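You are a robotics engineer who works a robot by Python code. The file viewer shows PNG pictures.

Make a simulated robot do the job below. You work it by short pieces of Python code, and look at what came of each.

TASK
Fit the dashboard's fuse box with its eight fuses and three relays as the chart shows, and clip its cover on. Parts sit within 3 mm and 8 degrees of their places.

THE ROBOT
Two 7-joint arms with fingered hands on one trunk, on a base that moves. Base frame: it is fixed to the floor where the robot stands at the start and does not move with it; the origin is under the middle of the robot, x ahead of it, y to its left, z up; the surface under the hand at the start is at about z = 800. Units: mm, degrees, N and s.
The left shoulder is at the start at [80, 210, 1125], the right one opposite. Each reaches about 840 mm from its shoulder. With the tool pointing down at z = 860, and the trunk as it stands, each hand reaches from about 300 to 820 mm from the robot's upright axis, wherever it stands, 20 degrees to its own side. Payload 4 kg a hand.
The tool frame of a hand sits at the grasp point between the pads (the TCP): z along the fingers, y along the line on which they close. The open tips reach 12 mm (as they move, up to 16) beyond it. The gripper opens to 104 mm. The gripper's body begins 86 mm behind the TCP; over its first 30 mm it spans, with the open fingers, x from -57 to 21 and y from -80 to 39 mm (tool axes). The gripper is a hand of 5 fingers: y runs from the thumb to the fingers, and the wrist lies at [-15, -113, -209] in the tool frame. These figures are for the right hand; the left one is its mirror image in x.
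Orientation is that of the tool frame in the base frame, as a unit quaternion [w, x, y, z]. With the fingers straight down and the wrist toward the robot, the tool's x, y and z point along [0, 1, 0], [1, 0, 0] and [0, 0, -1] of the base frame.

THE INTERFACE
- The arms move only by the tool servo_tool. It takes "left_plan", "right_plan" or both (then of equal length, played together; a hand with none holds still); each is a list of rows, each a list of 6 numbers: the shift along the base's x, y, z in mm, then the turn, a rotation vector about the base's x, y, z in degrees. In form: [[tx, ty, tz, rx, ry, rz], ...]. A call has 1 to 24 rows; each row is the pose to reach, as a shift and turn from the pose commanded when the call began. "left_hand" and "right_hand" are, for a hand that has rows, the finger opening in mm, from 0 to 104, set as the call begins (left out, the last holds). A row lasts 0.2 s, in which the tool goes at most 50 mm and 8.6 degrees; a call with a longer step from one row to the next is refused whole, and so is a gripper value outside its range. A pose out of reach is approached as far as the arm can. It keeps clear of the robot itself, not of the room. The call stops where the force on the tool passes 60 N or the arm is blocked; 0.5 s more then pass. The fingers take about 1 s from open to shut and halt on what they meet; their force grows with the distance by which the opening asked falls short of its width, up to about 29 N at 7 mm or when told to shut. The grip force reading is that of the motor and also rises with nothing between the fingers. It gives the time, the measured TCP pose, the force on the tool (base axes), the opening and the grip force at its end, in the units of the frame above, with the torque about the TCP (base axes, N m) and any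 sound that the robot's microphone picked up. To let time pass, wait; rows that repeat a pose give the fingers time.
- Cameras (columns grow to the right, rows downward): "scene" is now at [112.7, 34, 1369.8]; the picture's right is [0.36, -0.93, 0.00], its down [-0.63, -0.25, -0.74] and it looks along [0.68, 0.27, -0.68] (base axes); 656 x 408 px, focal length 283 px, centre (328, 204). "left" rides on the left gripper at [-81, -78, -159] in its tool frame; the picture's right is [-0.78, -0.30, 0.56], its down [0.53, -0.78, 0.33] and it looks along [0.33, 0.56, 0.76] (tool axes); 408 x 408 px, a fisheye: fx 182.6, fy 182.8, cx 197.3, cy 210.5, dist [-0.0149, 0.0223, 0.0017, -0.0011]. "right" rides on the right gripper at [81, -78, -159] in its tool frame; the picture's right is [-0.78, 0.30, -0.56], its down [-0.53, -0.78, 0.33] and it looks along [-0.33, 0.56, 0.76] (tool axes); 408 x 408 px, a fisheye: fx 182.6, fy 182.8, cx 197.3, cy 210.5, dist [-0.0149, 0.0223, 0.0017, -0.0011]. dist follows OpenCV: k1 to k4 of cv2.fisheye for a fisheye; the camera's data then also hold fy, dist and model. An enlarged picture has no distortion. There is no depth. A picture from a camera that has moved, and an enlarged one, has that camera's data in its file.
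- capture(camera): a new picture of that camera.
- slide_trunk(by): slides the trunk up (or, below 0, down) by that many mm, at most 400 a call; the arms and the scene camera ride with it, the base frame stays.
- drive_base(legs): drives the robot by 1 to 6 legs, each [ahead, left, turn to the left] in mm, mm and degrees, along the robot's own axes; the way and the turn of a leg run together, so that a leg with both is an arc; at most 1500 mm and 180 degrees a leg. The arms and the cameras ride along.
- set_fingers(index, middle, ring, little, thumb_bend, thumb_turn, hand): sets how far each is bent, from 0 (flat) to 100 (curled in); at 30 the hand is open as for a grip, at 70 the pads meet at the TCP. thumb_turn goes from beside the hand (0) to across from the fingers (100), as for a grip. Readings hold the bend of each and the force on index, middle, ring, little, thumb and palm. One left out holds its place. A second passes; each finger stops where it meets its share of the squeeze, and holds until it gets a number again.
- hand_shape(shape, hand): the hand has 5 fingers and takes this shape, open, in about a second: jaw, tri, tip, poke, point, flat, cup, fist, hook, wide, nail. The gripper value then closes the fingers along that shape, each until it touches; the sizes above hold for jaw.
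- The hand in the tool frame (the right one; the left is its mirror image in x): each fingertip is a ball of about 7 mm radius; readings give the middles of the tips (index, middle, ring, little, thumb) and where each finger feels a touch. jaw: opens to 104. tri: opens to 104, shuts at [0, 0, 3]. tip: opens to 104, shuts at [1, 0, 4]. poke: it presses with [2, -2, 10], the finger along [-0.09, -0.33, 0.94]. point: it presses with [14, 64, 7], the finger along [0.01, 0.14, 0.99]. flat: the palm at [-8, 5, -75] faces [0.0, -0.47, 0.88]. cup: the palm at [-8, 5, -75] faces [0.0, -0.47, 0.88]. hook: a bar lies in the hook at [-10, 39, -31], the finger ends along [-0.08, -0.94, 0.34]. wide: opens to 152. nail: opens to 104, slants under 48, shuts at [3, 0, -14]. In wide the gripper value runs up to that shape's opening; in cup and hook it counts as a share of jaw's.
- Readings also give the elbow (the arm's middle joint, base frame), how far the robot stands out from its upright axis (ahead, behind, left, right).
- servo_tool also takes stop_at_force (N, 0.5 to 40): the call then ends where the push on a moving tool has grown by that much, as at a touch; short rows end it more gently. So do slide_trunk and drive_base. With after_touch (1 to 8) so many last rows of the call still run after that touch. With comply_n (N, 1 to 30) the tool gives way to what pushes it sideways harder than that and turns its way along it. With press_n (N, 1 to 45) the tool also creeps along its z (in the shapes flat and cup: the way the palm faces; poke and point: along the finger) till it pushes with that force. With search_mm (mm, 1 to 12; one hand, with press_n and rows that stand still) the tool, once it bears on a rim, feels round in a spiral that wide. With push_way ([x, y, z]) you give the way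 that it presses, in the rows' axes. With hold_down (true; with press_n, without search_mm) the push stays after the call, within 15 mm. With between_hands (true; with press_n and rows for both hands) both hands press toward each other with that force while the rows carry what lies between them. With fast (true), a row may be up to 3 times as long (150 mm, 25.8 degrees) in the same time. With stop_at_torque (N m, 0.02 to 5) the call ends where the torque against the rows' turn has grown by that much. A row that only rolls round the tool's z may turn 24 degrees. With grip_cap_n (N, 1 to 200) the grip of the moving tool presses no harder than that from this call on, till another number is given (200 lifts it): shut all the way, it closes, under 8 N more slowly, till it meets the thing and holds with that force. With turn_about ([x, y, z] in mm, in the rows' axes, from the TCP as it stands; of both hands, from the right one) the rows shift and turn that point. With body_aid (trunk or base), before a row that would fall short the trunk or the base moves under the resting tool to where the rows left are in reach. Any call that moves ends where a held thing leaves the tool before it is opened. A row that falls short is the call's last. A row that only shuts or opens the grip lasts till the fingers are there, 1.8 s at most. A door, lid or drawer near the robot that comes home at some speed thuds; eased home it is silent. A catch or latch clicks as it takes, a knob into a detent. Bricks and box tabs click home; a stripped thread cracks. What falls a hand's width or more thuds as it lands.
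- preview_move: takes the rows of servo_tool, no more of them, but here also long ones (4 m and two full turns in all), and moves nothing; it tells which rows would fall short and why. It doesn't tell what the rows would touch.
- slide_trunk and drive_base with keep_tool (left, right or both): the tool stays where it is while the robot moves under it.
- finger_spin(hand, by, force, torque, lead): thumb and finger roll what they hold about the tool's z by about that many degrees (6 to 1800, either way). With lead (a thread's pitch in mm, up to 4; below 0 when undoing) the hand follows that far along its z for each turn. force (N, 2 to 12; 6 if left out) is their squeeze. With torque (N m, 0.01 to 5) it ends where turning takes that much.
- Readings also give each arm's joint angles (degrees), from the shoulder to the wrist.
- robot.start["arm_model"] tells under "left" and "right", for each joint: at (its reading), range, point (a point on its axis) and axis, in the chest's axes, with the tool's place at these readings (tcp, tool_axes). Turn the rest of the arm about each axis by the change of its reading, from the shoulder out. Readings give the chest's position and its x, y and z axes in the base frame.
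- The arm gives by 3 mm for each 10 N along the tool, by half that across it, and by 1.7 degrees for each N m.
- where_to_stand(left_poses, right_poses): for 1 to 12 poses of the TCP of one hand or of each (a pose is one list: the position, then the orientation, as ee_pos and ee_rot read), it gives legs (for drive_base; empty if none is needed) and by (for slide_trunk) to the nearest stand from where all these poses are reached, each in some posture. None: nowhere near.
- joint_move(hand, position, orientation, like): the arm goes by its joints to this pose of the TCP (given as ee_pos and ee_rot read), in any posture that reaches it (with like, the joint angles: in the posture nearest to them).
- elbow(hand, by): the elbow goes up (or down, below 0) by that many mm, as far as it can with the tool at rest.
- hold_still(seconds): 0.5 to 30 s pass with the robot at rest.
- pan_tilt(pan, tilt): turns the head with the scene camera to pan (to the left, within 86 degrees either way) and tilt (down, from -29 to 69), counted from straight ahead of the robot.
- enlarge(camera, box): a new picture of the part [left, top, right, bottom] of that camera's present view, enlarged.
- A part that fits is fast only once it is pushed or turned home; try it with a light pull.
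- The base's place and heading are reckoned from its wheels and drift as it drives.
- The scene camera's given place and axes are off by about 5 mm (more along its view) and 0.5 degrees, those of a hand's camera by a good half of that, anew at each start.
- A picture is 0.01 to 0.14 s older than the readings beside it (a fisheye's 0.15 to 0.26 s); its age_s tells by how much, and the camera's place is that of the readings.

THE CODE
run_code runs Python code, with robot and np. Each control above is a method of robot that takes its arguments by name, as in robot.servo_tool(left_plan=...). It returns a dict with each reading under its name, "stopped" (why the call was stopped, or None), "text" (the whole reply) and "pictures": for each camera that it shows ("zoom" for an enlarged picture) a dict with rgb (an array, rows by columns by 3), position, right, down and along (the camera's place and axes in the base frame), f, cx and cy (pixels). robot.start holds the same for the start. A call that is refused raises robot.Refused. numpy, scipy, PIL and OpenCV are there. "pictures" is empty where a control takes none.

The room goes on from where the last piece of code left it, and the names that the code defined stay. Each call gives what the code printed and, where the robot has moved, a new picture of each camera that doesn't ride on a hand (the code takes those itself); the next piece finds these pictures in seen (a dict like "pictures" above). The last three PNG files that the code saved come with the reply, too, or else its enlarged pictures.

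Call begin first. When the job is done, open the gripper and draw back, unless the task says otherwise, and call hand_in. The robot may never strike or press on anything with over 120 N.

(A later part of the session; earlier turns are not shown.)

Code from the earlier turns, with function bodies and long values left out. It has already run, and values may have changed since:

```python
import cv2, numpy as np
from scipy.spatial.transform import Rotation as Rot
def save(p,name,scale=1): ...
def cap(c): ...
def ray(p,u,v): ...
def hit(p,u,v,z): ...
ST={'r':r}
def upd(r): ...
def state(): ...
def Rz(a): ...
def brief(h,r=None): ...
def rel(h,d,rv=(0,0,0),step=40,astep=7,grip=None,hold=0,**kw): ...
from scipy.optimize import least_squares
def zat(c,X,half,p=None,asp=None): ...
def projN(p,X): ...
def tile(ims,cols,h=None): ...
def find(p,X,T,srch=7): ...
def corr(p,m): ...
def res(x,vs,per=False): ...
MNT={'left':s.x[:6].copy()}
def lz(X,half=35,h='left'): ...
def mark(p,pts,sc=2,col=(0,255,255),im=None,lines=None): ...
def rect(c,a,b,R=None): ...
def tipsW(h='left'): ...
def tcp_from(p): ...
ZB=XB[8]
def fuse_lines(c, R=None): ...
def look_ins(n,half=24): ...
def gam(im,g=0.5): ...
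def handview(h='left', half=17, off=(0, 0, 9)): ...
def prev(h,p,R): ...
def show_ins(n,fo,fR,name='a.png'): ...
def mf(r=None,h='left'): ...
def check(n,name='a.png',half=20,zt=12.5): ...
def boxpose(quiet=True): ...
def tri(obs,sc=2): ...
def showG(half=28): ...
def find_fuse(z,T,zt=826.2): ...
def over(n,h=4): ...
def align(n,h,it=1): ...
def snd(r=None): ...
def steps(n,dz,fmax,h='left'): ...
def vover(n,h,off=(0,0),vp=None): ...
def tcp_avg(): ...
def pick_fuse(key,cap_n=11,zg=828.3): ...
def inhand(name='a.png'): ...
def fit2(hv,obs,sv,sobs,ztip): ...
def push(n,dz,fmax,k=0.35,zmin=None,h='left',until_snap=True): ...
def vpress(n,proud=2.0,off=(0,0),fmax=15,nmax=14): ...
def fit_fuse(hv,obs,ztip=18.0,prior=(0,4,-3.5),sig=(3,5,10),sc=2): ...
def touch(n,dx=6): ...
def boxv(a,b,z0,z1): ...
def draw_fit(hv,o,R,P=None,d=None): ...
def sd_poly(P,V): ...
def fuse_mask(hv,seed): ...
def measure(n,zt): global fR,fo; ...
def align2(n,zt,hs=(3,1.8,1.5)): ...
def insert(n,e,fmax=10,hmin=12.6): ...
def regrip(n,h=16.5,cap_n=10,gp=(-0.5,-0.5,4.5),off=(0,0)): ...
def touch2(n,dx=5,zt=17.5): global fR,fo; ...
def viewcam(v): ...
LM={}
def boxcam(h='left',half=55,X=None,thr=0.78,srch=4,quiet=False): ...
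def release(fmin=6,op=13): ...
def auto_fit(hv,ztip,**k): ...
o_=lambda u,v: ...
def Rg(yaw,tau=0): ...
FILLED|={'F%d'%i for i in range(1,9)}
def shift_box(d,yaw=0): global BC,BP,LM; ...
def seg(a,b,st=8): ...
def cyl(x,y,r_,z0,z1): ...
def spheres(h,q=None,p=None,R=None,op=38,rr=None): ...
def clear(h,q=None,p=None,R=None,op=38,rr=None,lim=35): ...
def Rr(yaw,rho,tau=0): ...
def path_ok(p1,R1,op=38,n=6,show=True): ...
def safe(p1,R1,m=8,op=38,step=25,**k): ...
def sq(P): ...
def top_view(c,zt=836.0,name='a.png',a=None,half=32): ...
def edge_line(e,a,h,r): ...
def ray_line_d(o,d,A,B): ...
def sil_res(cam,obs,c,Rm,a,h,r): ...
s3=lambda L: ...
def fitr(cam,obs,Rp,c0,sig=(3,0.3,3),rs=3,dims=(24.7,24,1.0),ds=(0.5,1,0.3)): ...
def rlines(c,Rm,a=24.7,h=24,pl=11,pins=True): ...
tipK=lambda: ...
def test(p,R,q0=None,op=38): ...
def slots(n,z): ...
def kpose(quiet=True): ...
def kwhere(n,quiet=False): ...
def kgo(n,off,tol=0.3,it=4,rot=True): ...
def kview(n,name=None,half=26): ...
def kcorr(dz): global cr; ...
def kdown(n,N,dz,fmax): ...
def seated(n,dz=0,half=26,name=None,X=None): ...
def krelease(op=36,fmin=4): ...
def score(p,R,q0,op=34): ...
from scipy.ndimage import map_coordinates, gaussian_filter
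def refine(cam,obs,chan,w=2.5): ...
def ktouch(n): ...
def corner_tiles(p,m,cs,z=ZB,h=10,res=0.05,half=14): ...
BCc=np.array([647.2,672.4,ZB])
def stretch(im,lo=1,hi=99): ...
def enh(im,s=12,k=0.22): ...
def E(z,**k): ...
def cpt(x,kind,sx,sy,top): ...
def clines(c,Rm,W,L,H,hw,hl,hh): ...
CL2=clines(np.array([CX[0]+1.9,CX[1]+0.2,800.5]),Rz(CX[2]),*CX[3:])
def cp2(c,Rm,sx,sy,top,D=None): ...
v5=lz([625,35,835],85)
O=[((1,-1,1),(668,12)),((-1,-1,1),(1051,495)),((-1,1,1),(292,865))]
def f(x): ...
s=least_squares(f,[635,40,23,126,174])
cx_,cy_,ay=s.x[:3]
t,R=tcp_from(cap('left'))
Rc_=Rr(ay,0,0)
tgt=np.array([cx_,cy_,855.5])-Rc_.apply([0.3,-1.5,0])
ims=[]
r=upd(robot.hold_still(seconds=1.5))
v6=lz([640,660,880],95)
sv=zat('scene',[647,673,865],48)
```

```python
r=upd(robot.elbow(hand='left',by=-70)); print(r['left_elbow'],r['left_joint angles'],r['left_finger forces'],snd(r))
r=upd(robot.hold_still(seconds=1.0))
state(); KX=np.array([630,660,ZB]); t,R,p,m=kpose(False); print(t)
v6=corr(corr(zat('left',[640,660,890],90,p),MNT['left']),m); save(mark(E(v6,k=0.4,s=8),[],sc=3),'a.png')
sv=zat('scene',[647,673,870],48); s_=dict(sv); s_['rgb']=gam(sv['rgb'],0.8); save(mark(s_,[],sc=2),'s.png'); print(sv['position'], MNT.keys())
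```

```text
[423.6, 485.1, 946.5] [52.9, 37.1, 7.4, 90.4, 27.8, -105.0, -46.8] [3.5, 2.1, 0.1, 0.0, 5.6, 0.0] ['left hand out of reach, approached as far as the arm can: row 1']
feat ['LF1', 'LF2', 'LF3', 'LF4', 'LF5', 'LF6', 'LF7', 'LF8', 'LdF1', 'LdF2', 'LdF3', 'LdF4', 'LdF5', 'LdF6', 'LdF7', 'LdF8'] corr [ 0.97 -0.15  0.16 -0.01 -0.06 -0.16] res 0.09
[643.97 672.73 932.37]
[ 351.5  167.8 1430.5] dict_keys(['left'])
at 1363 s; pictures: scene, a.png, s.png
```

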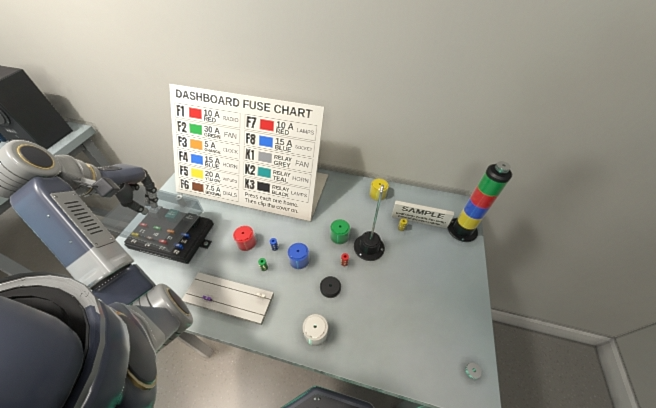

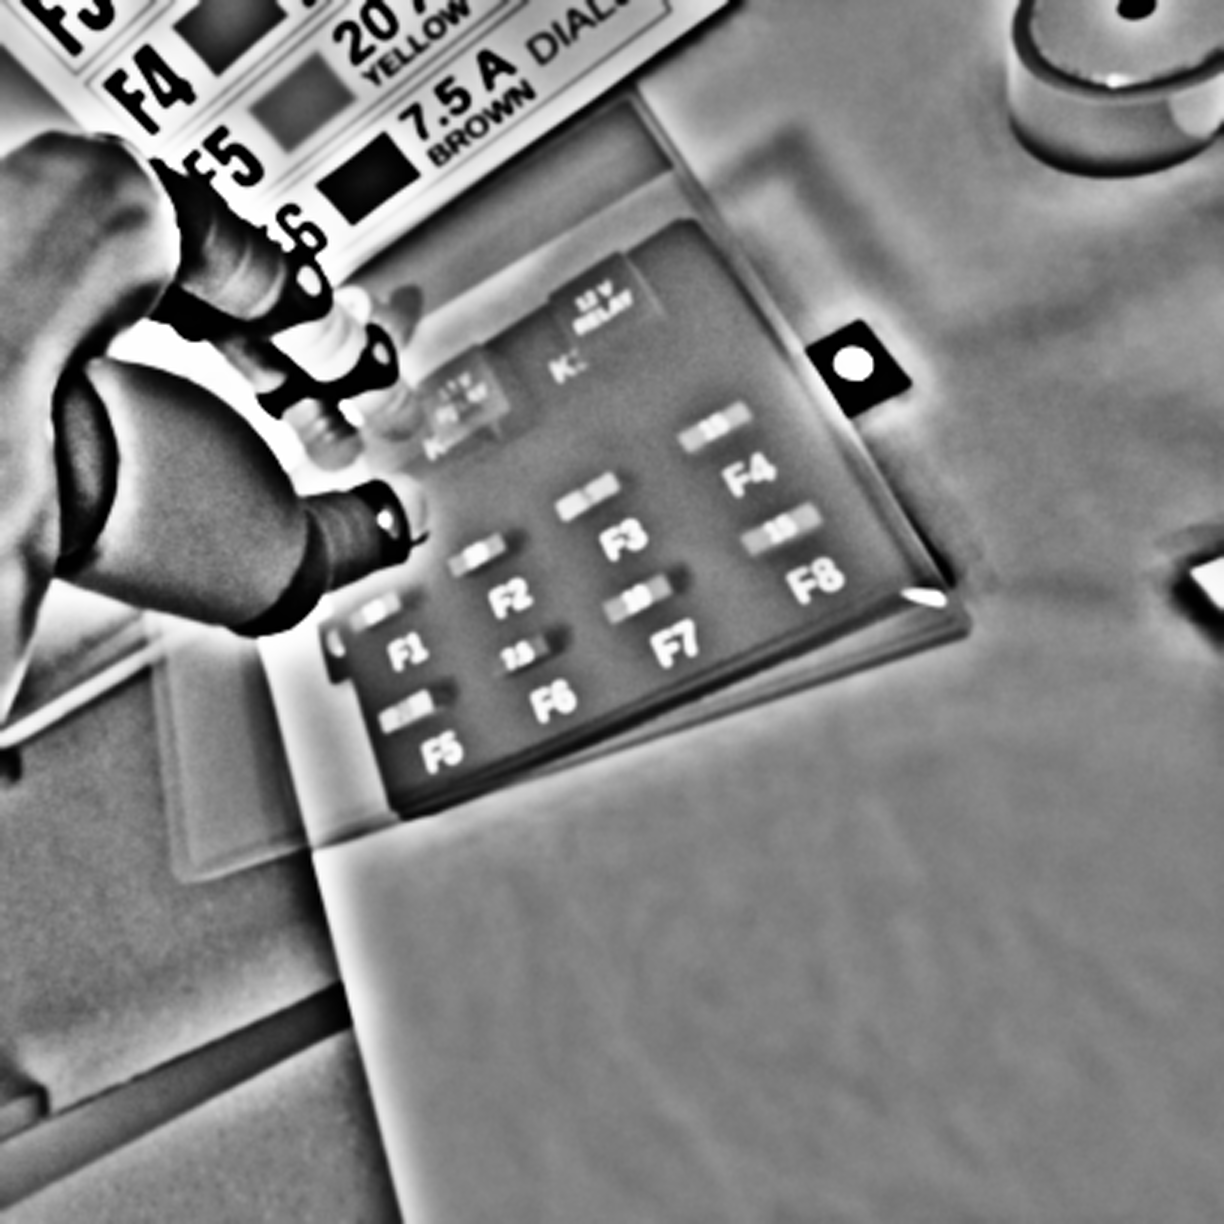

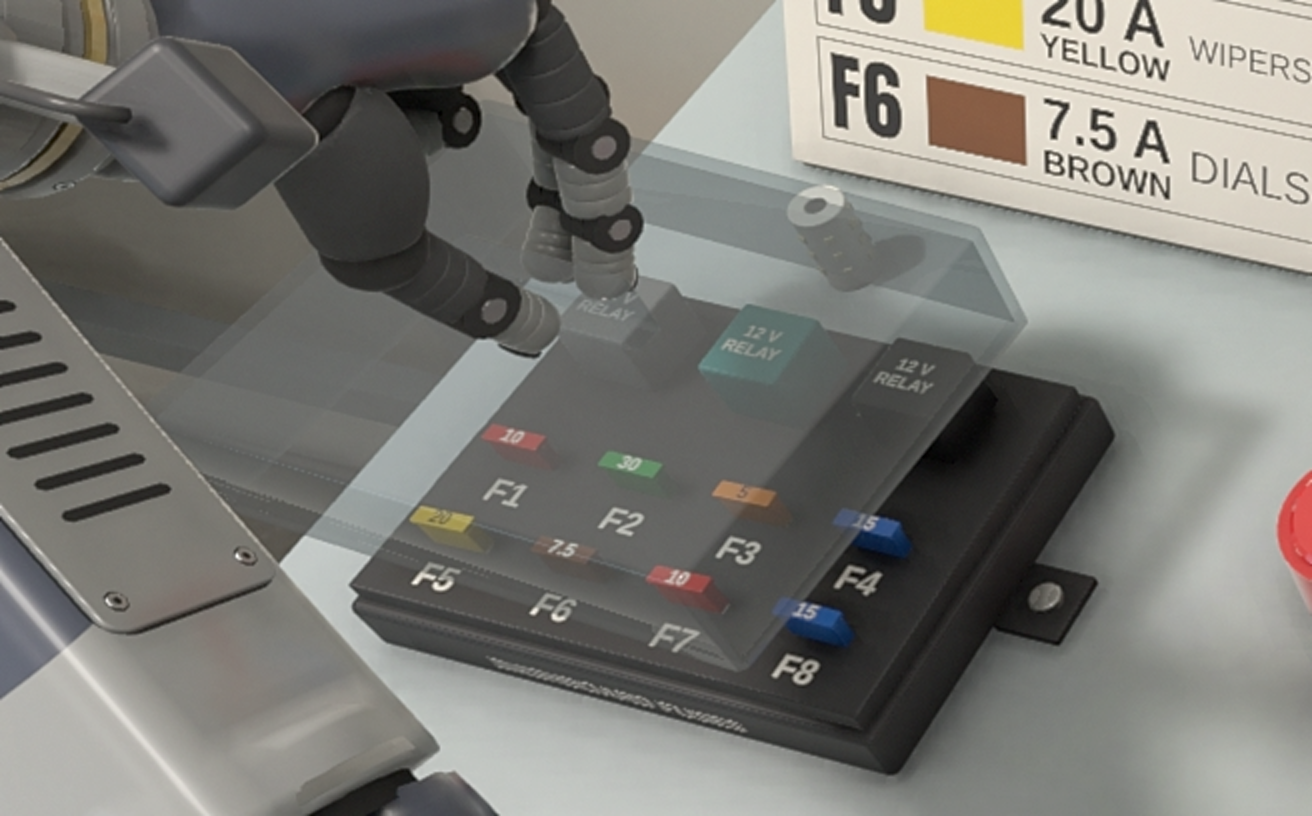

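```python
MS=np.zeros(6)
def scenecam(half=48,X=(647,673,860),srch=4,quiet=True):
    global MS
    z=zat('scene',X,half); w=corr(z,MS); obs={}
    for n,(c,T_) in LM.items():
        if n in FILLED or not n.startswith('LF'): continue
        Y,s_=find(w,c,T_,srch)
        if s_>0.72: obs[n]=projN(w,Y)
    def f(m):
        c=corr(z,m); return np.r_[np.concatenate([(hit(c,*uv,ZB)-LM[n][0])[:2] for n,uv in obs.items()]+[np.zeros(0)])/0.12,m[:3]/5,m[3:]/0.4]
    m=least_squares(f,MS,loss='soft_l1').x
    if not quiet or len(obs)<4: print('scene feat',list(obs),m,np.round(f(m)[:-6]*0.12,2))
    if len(obs)>=4: MS=m
    return corr(z,MS)
sc=scenecam(srch=12,quiet=False); sc=scenecam(quiet=False)
CD=np.array([127.5,175.5,41.0])
s2=lambda uv:np.array([(uv[0]+.5)/2-.5,(uv[1]+.5)/2-.5])
sv2=corr(sv,MS)
O=[(sv2,(1,-1,1),s2((983,224))),(sv2,(1,-1,0),s2((1029,321))),(sv2,(-1,-1,0),s2((741,674)))]+[(v6,k,np.array(s3([uv])[0])) for k,uv in(((1,-1,1),(630,80)),((-1,-1,1),(974,632)),((-1,1,1),(178,888)))]
def f(x): return np.concatenate([projN(p,cp2(x[:3],Rot.from_rotvec(x[3:6],degrees=True),*k))-uv for p,k,uv in O])
s=least_squares(f,[644,672,877,0,0,-4]); XC=s.x; print(XC,np.round(s.fun,1))
def cl(x,D=None): return clines(x[:3],Rot.from_rotvec(x[3:6],degrees=True),*(CD if D is None else D),9,54,21)
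PL=rect(BCc,119.6,168.4,Rz(0.2))
s_=dict(sc); s_['rgb']=gam(sc['rgb'],0.8); save(mark(s_,[],sc=2,lines=cl(XC)+PL),'s.png'); save(mark(E(v6,k=0.4,s=8),[],sc=3,lines=cl(XC)+PL),'a.png')
```

```text
scene feat ['LF1', 'LF2', 'LF3', 'LF4', 'LF5', 'LF6', 'LF7', 'LF8'] [ 1.22 -1.73  0.72  0.01 -0.19 -0.29] [ 0.04  0.04  0.   -0.01  0.   -0.02  0.   -0.01 -0.01 -0.02 -0.02 -0.03
 -0.01  0.   -0.01  0.05]
scene feat ['LF1', 'LF2', 'LF3', 'LF4', 'LF5', 'LF6', 'LF7', 'LF8'] [ 1.24 -1.83  0.67  0.   -0.19 -0.3 ] [ 0.04  0.04  0.01 -0.01  0.   -0.02  0.   -0.01 -0.   -0.02 -0.03 -0.04
 -0.01  0.01 -0.01  0.05]
[639.54 671.17 877.43  -1.67   0.77  -3.91] [-1.8  1.4  1.  -0.3 -0.8  2.4  0.1 -2.4 -1.1 -2.  -0.1  0.6]
at 1363 s; pictures: s.png, a.png
```

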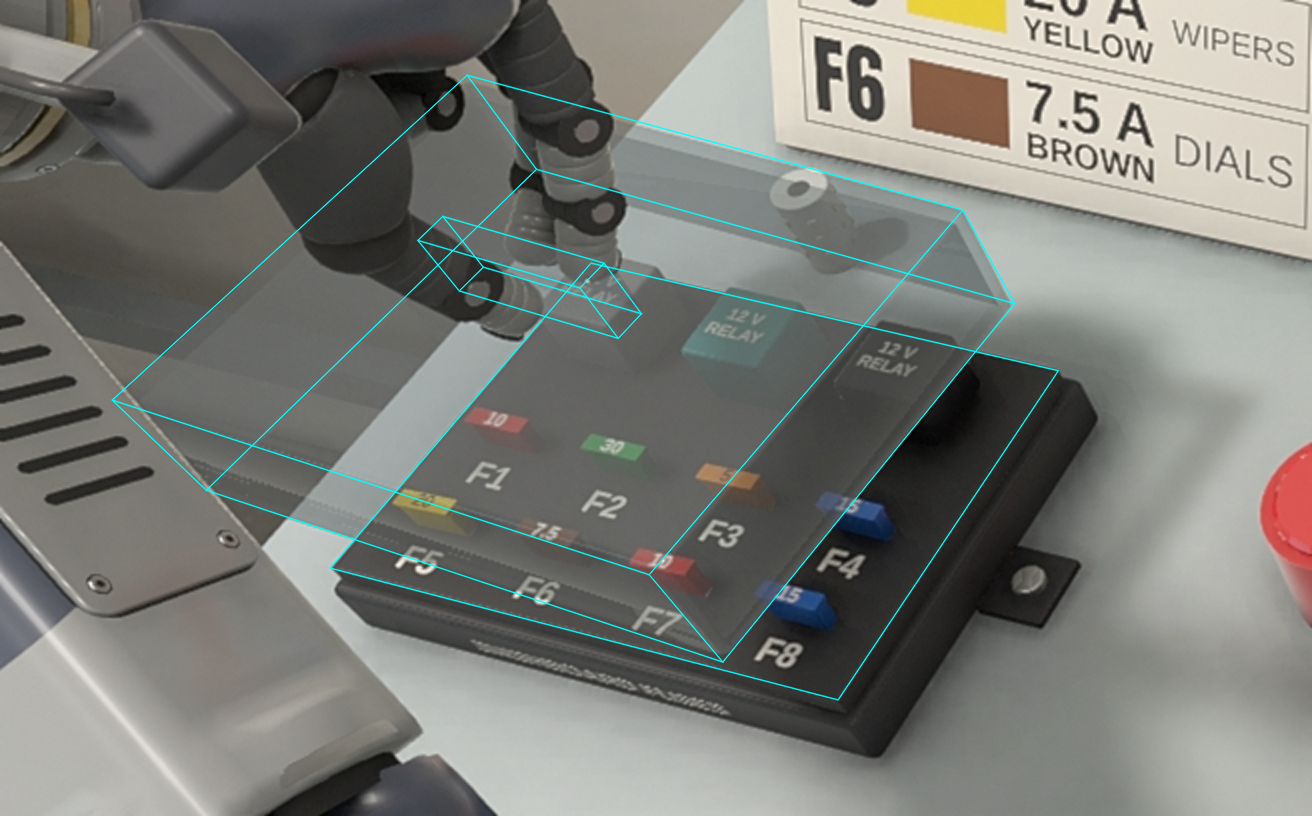

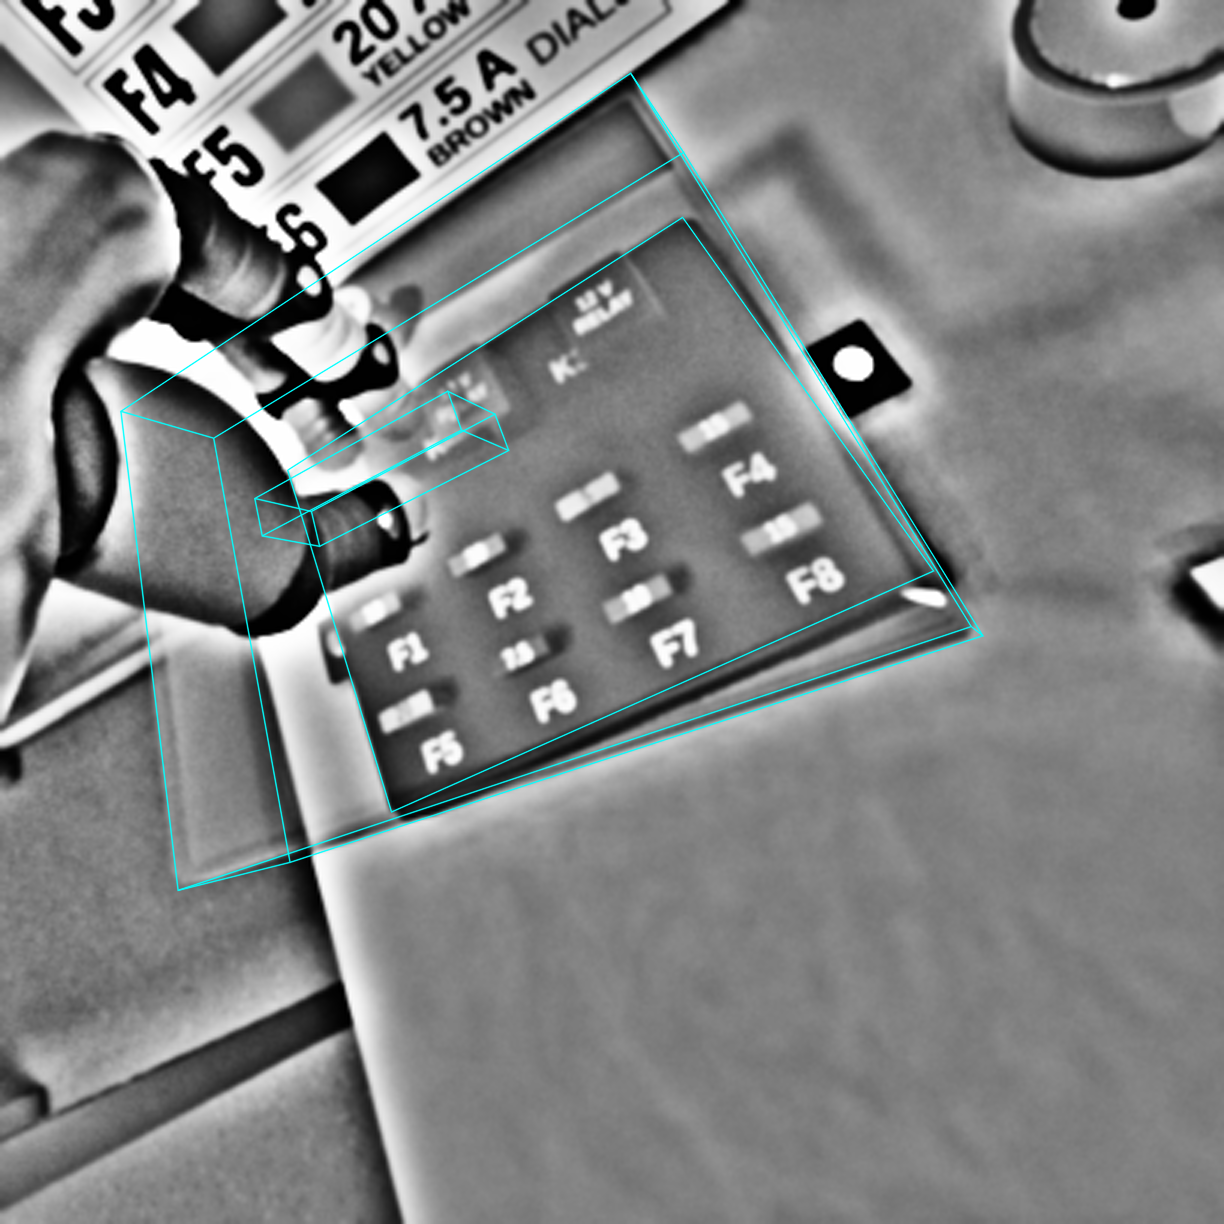

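```python
CE=[((sx,1,t_),(sx,-1,t_)) for sx in(1,-1) for t_ in(0,1)]+[((1,sy,t_),(-1,sy,t_)) for sy in(1,-1) for t_ in(0,1)]+[((sx,sy,0),(sx,sy,1)) for sx in(1,-1) for sy in(1,-1)]
def cpose(x): return x[:3],Rot.from_rotvec(x[3:6],degrees=True)
def track(cam,x,wmm,D=None,nseg=10):
    c,Rm=cpose(x); I=gaussian_filter(np.log(cam['rgb'].astype(np.float32).mean(2)+6),0.6); Hh,Ww=I.shape
    allp=np.array([projN(cam,cp2(c,Rm,sx,sy,t_,D)) for sx in(1,-1) for sy in(1,-1) for t_ in(0,1)]); out=[]
    for e in CE:
        A,B=cp2(c,Rm,*e[0],D),cp2(c,Rm,*e[1],D); a,b=projN(cam,A),projN(cam,B); d=(b-a)/np.linalg.norm(b-a); n=np.array([-d[1],d[0]])
        sd=(allp-a)@n
        if sd.max()>0.01 and sd.min()<-0.01: continue
        if sd.max()>0.01: n=-n
        ln=np.linalg.norm(B-A); ns=max(2,int(ln/12))
        for k in range(ns):
            s0,s1=(3+(ln-6)*k/ns)/ln,(3+(ln-6)*(k+1)/ns)/ln
            X=A+(B-A)*(s0+s1)/2; P=projN(cam,X); ppm=cam['f']/((X-cam['position'])@cam['along']); w=wmm*ppm+1
            if not(w+4<P[0]<Ww-w-4 and w+4<P[1]<Hh-w-4): continue
            Q=projN(cam,A+(B-A)*np.linspace(s0,s1,16)[:,None]); ts=np.arange(-w,w+.01,0.15)
            pr=np.array([map_coordinates(I,[q[1]+ts*n[1],q[0]+ts*n[0]],order=1) for q in Q])
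            G=np.gradient(gaussian_filter(pr,(0,2.5)),0.15,axis=1); g=np.abs(np.median(G,0))
            pk=[i for i in range(1,len(ts)-1) if g[i]>g[i-1] and g[i]>=g[i+1] and g[i]>max(0.4*g.max(),0.008)]
            if pk: out.append((e,P+ts[pk[-1]]*n,g[pk[-1]]))
    return out
def cres(cam,obs,x,D,r=0.8):
    c,Rm=cpose(x); ctr=c+Rm.apply([0,0,20]); o=cam['position']; out=[]; Di=(D[0]-2*r,D[1]-2*r,D[2]-2*r); ci=c+Rm.apply([0,0,r])
    for e,uv,g in obs:
        A,B=cp2(ci,Rm,*e[0],Di),cp2(ci,Rm,*e[1],Di); n=np.cross(ray(cam,*uv),B-A); n/=np.linalg.norm(n)
        if (ctr-o)@n<0: n=-n
        out.append((A-o)@n-r)
    return np.array(out)
def cfit(cams,x0,free=False,ws=(2.5,1.2),quiet=False):
    x=np.array(x0,float); D=CD.copy()
    for wmm in ws:
        OB_=[track(c,x,wmm,D) for c in cams]
        def f(y): 
            Dd=y[6:9]; return np.r_[np.concatenate([cres(c,o,y,Dd) for c,o in zip(cams,OB_)])/0.15,(Dd-CD)/(1.0 if free else 0.01),(y[:6]-x0)/np.array([5,5,5,3,3,3])]
        s=least_squares(f,np.r_[x,D],loss='cauchy'); x=s.x[:6]; D=s.x[6:]
    res=s.fun[:-9]*0.15
    if not quiet: print('cover',x[:3]-BCc,x[3:],'D',D,'n',len(res),'inl',(np.abs(res)<0.3).sum(),'sd',np.sqrt(np.diag(np.linalg.inv(s.jac.T@s.jac)))[:6])
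    return x,D,OB_
def cviews():
    t,R,p,m=kpose(); c=t+R.apply([0,0,30])
    cams=[scenecam(44,(BCc[0],BCc[1],c[2]-12))]+[corr(corr(zat('left',X,hf,p),MNT['left']),m) for X,hf in((c+[30,-70,0],48),(c+[-55,-55,10],48),(c+[-45,60,10],45))]
    return cams,t,R
def cshow(cams,x,D,OB_,name='a.png',name2='s.png'):
    ims=[]
    for c,o in zip(cams,OB_):
        c_=dict(c); c_['rgb']=gam(c['rgb'],0.75); im=mark(c_,[],sc=2,lines=cl(x,D)[:12]); rs=cres(c,o,x,D)
        for (e,uv,g),r_ in zip(o,rs): cv2.circle(im,tuple(np.round((uv+.5)*2-.5).astype(int)),3,(0,255,0) if abs(r_)<0.3 else (255,0,0),-1)
        ims.append(im)
    save(ims[0],name2); save(tile(ims[1:],2),name)
def cmove(x,t,R,z,off=(0,0),rot=(0,0,0.2),step=3,gain=1.0,**kw):
    c,Rm=cpose(x); dR=Rot.from_rotvec(gain*(Rot.from_rotvec(rot,degrees=True)*Rm.inv()).as_rotvec()); tgt=np.array([BCc[0]+off[0],BCc[1]+off[1],z])
    tn=tgt+dR.apply(t-c); r=rel('left',tn-t,dR.as_rotvec(degrees=True),step=step,astep=1.0,hold=4,**kw)
    return np.r_[tgt,(dR*Rm).as_rotvec(degrees=True)],r
XC,r=cmove(XC,t,R,861); print(mf(r),snd(r),r['left_finger forces'])
cams,t,R=cviews(); XC,D_,OB_=cfit(cams,XC,free=True,ws=(3.5,2.0,1.2)); cshow(cams,XC,D_,OB_)
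```

```text
[-0.23  0.04 -1.01] [] [3.9, 1.8, 0.0, 0.0, 5.5, 0.0]
cover [-1.57 -1.02 30.03] [-0.42  2.46 -1.1 ] D [126.25 174.35  42.24] n 97 inl 58 sd [0.11 0.19 0.17 0.1  0.14 0.04]
at 1365 s; pictures: scene, s.png, a.png
```

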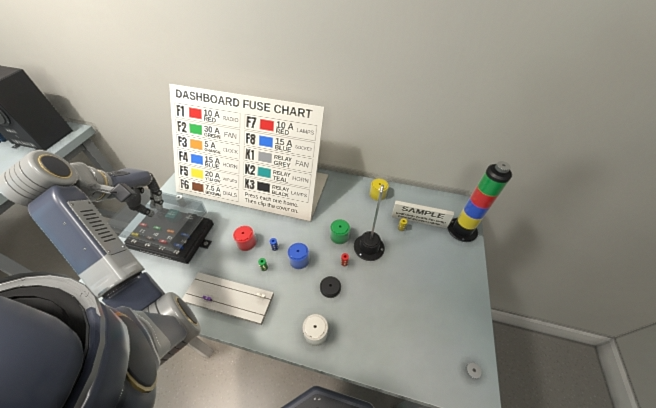

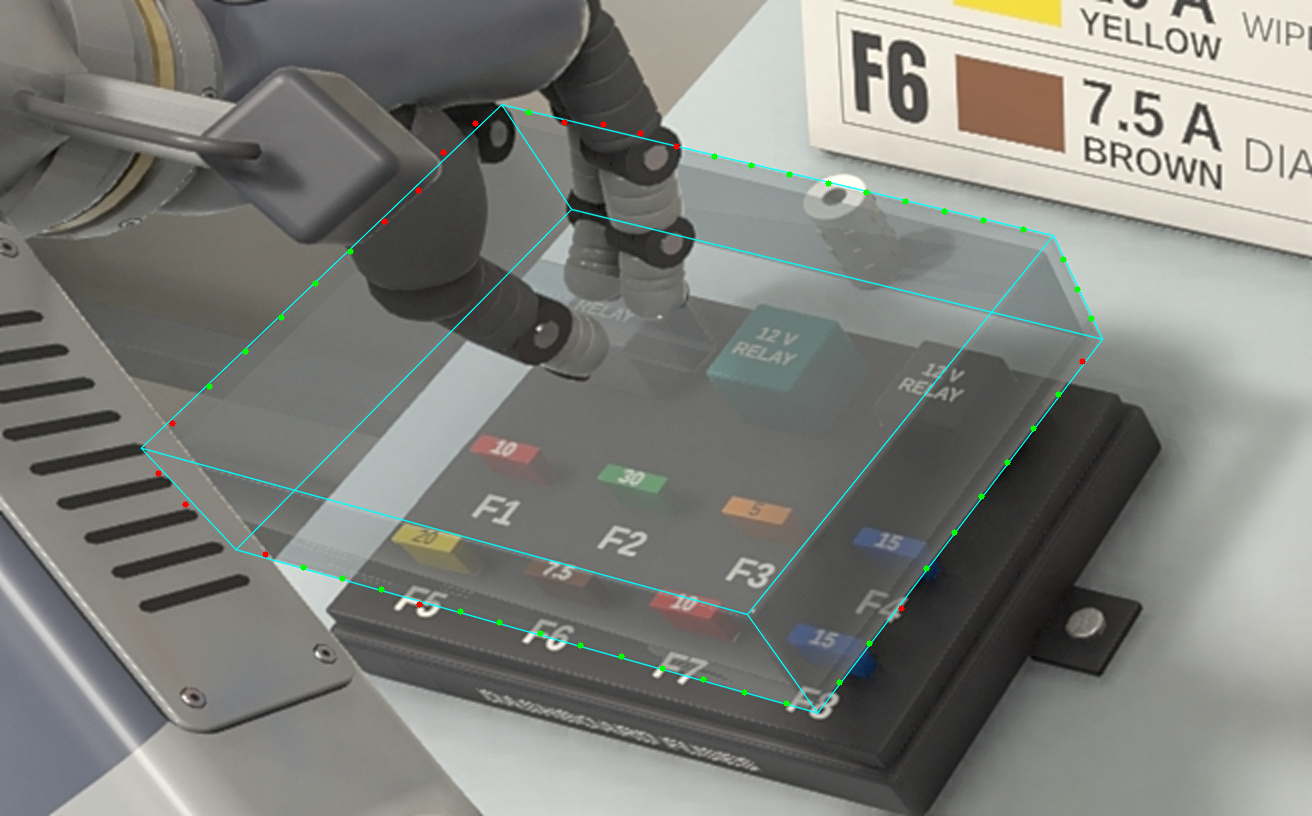

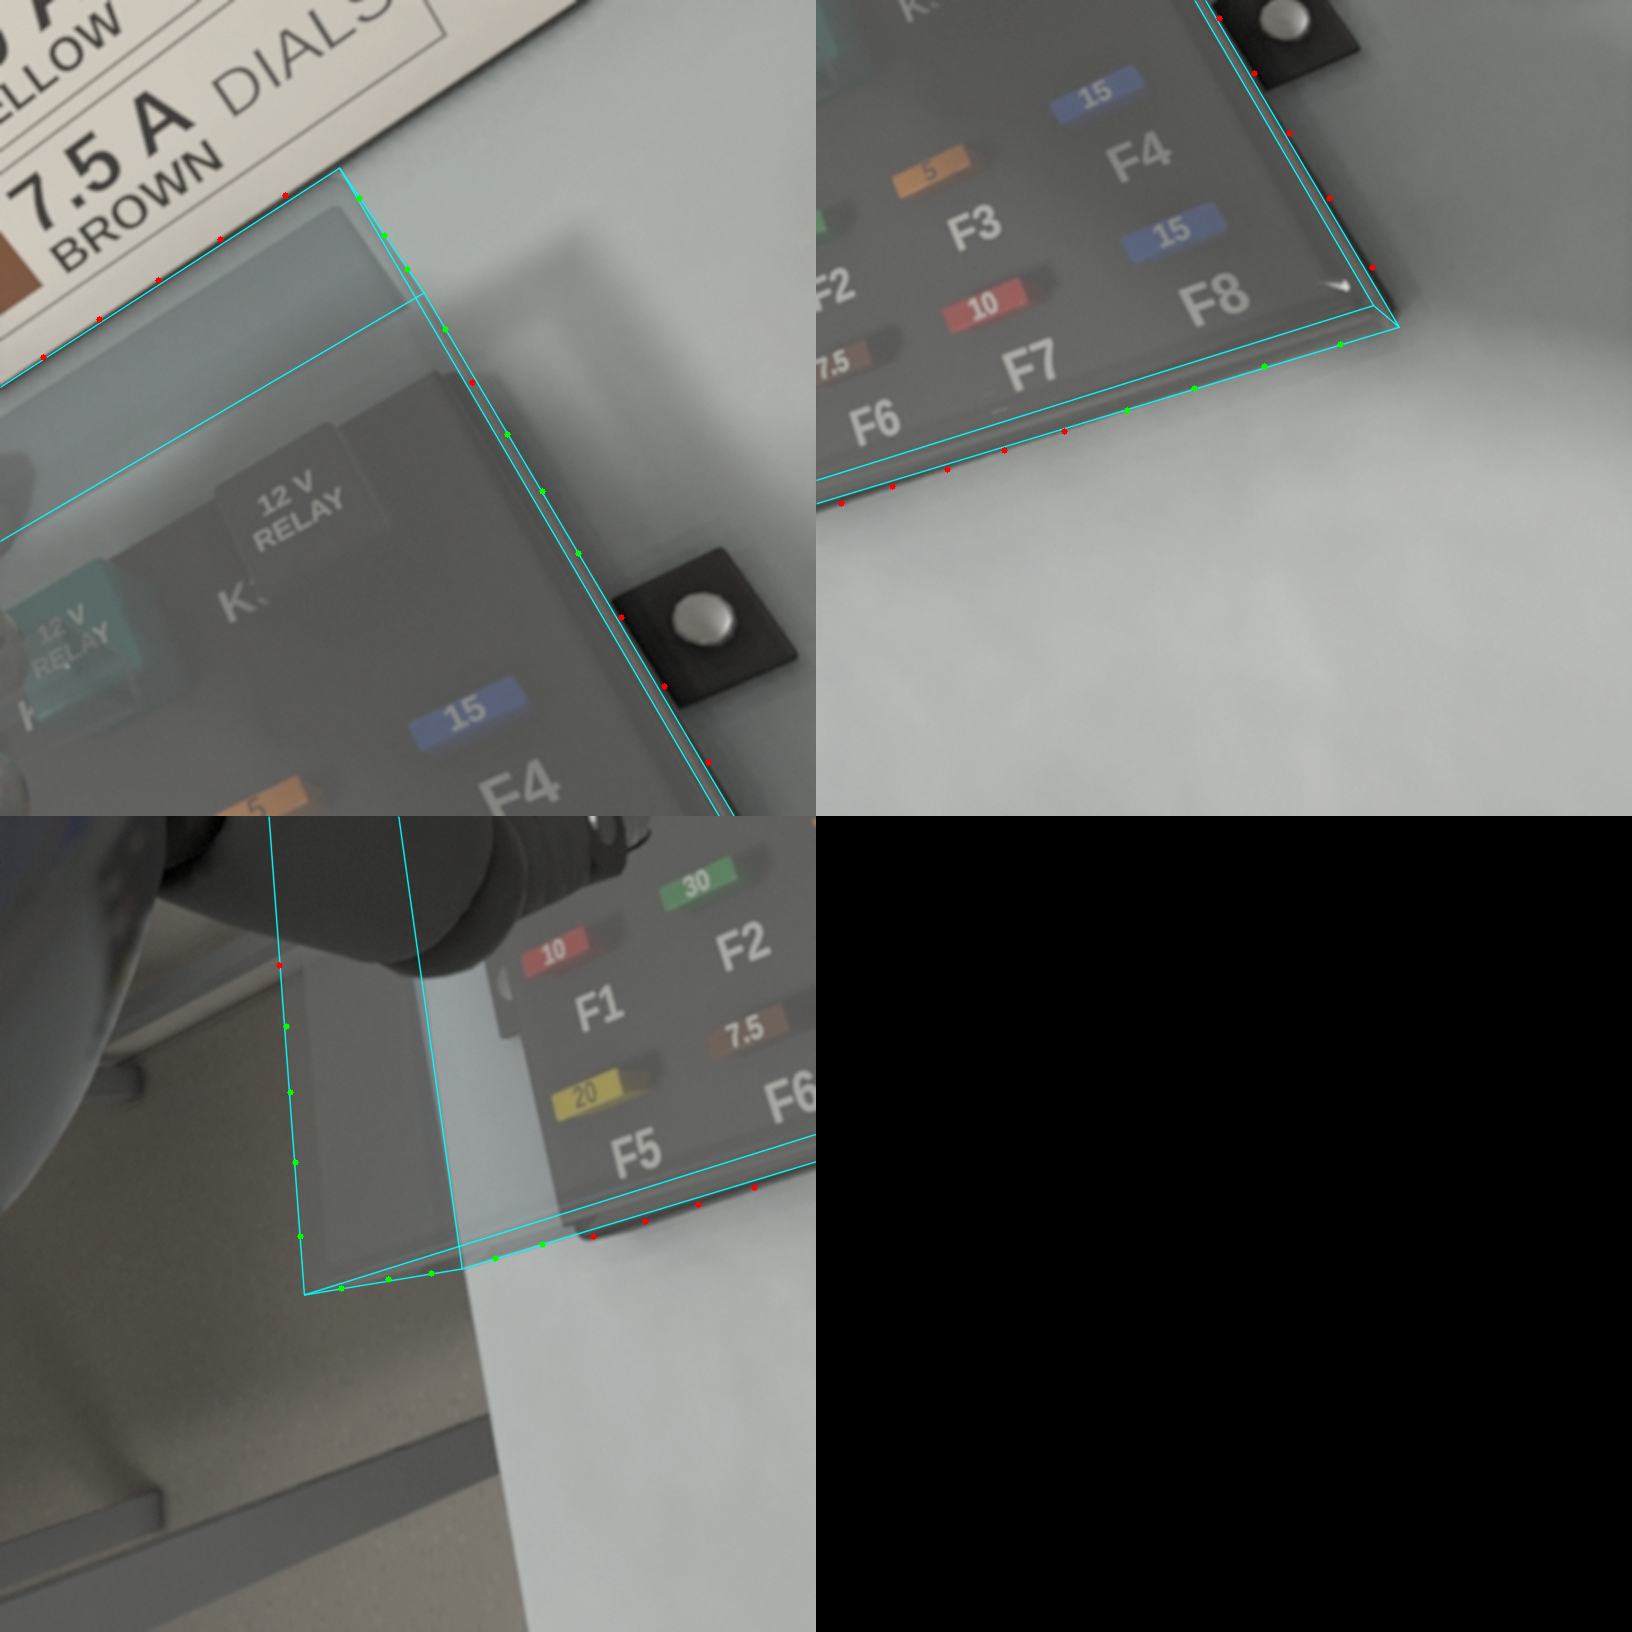

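```python
CD=np.array([126.3,174.5,42.0])
def cmeas(x,free=False,show=False):
    cams,t,R=cviews(); x,D,O_=cfit(cams[:1]+cams[3:],x,ws=(3.5,2.0),quiet=True); x,D,O_=cfit(cams,x,free=free,ws=(1.2,0.9))
    if show: cshow(cams,x,D,O_)
    return x,t,R
XC,r=cmove(XC,t,R,848,gain=0.8,stop_at_force=2); print(mf(r),snd(r),r['left_finger forces']); XC,t,R=cmeas(XC,True)
XC,r=cmove(XC,t,R,838,gain=0.8,stop_at_force=2); print(mf(r),snd(r),r['left_finger forces']); XC,t,R=cmeas(XC,True,True)
```

```text
[-0.02 -0.2  -0.94] [] [3.7, 1.9, 0.0, 0.0, 5.5, 0.1]
cover [-0.29 -1.99 20.31] [0.63 1.05 0.21] D [125.96 172.2   42.28] n 93 inl 55 sd [0.13 0.25 0.27 0.18 0.14 0.08]
[ 0.17  0.02 -1.09] [] [3.7, 1.8, 0.0, 0.0, 5.6, 0.1]
cover [-3.17 -8.07 13.1 ] [-1.42 -2.39 -1.88] D [127.81 170.87  44.3 ] n 89 inl 45 sd [0.11 0.18 0.34 0.17 0.2  0.07]
at 1370 s; pictures: scene, s.png, a.png
```

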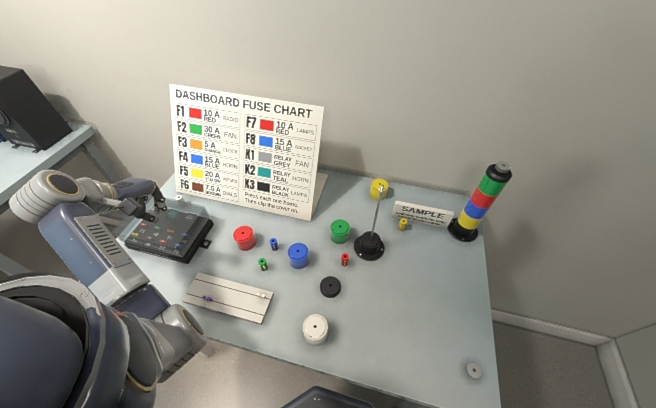

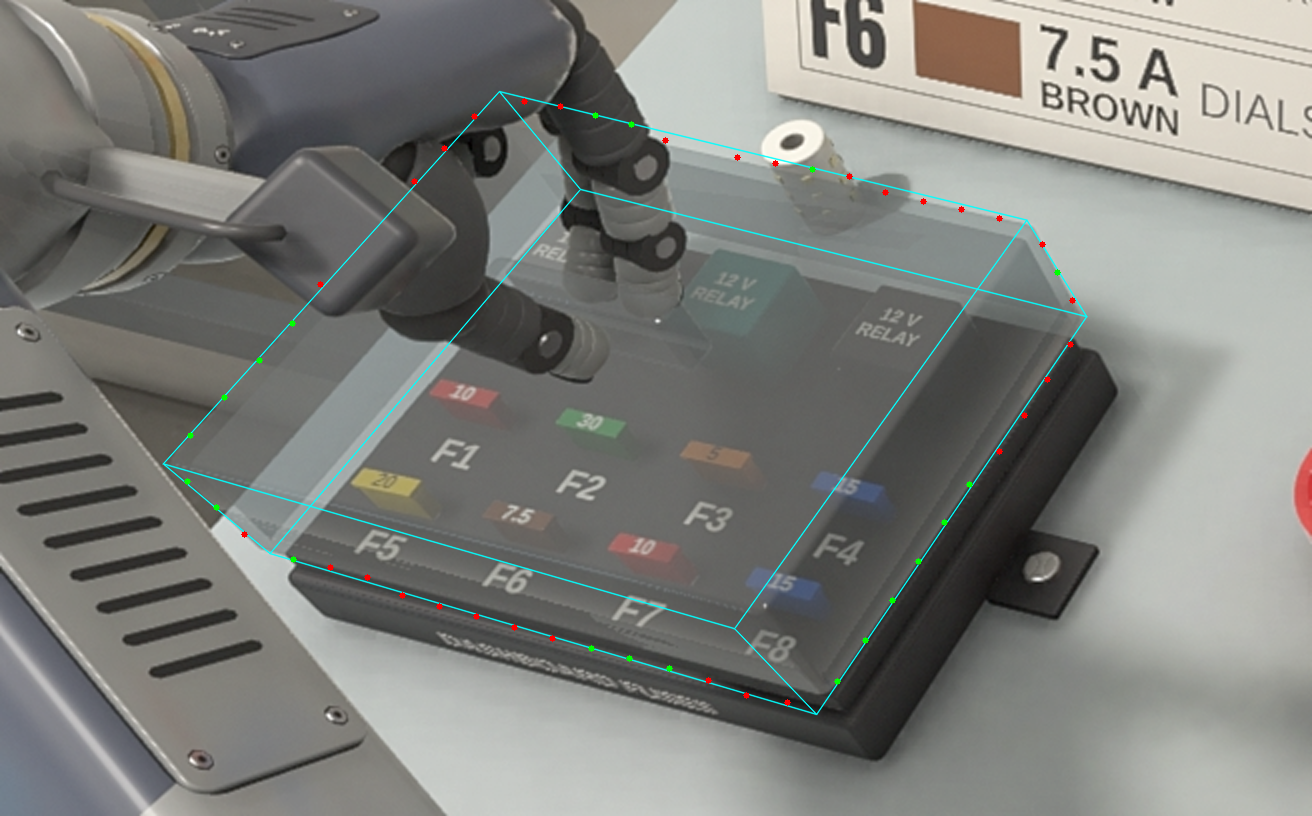

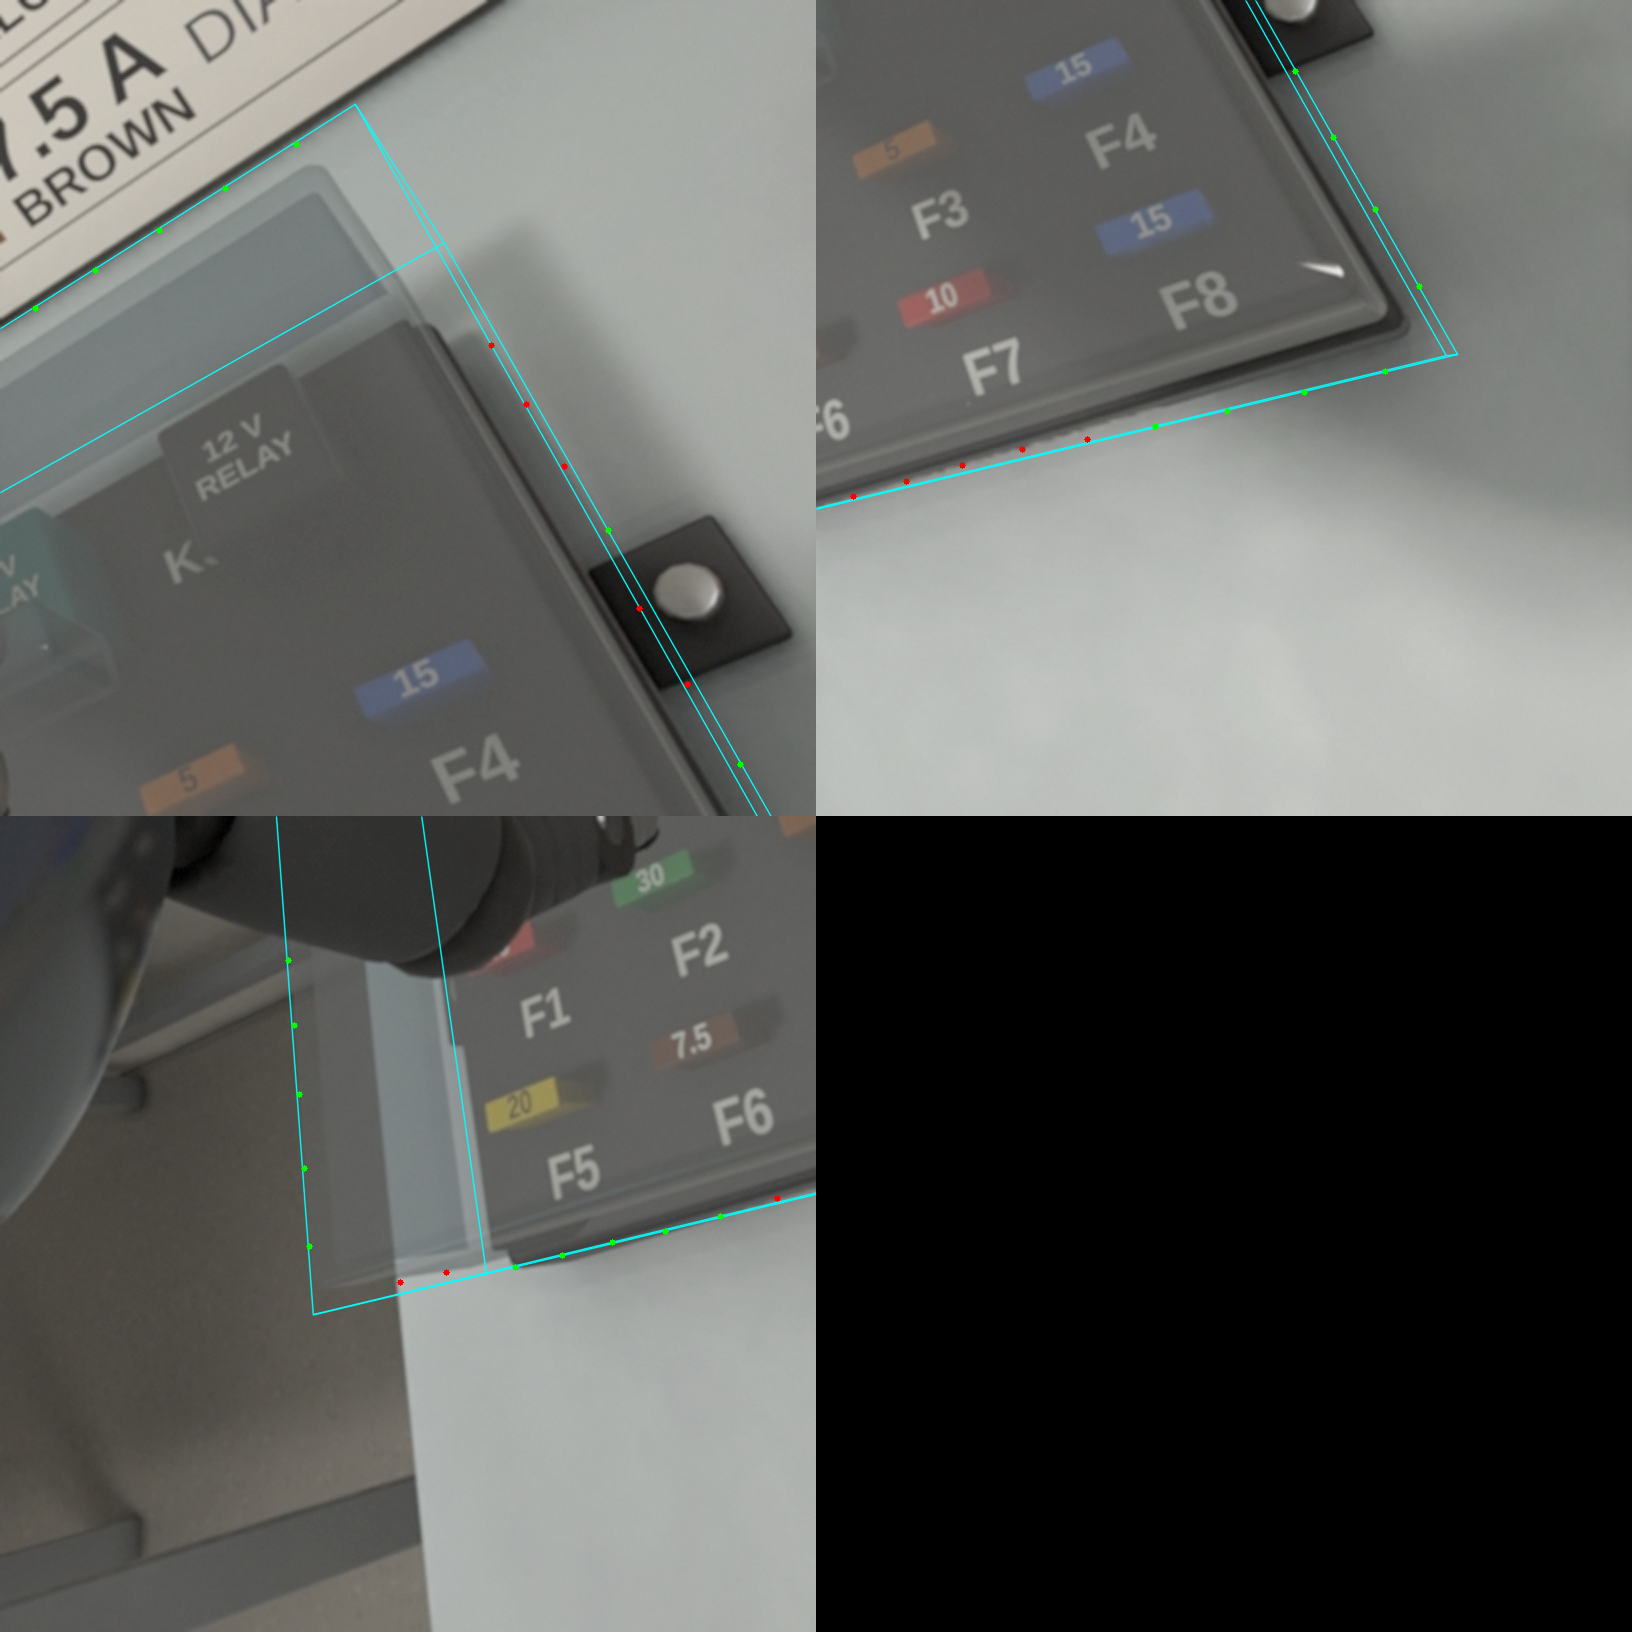

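```python
cams,t,R=cviews()
ims=[mark(E(c,k=0.45,s=10),[],sc=2) for c in cams]
save(ims[0],'s.png'); save(tile(ims[1:],2),'a.png')
```

```text
at 1371 s; pictures: scene, s.png, a.png
```

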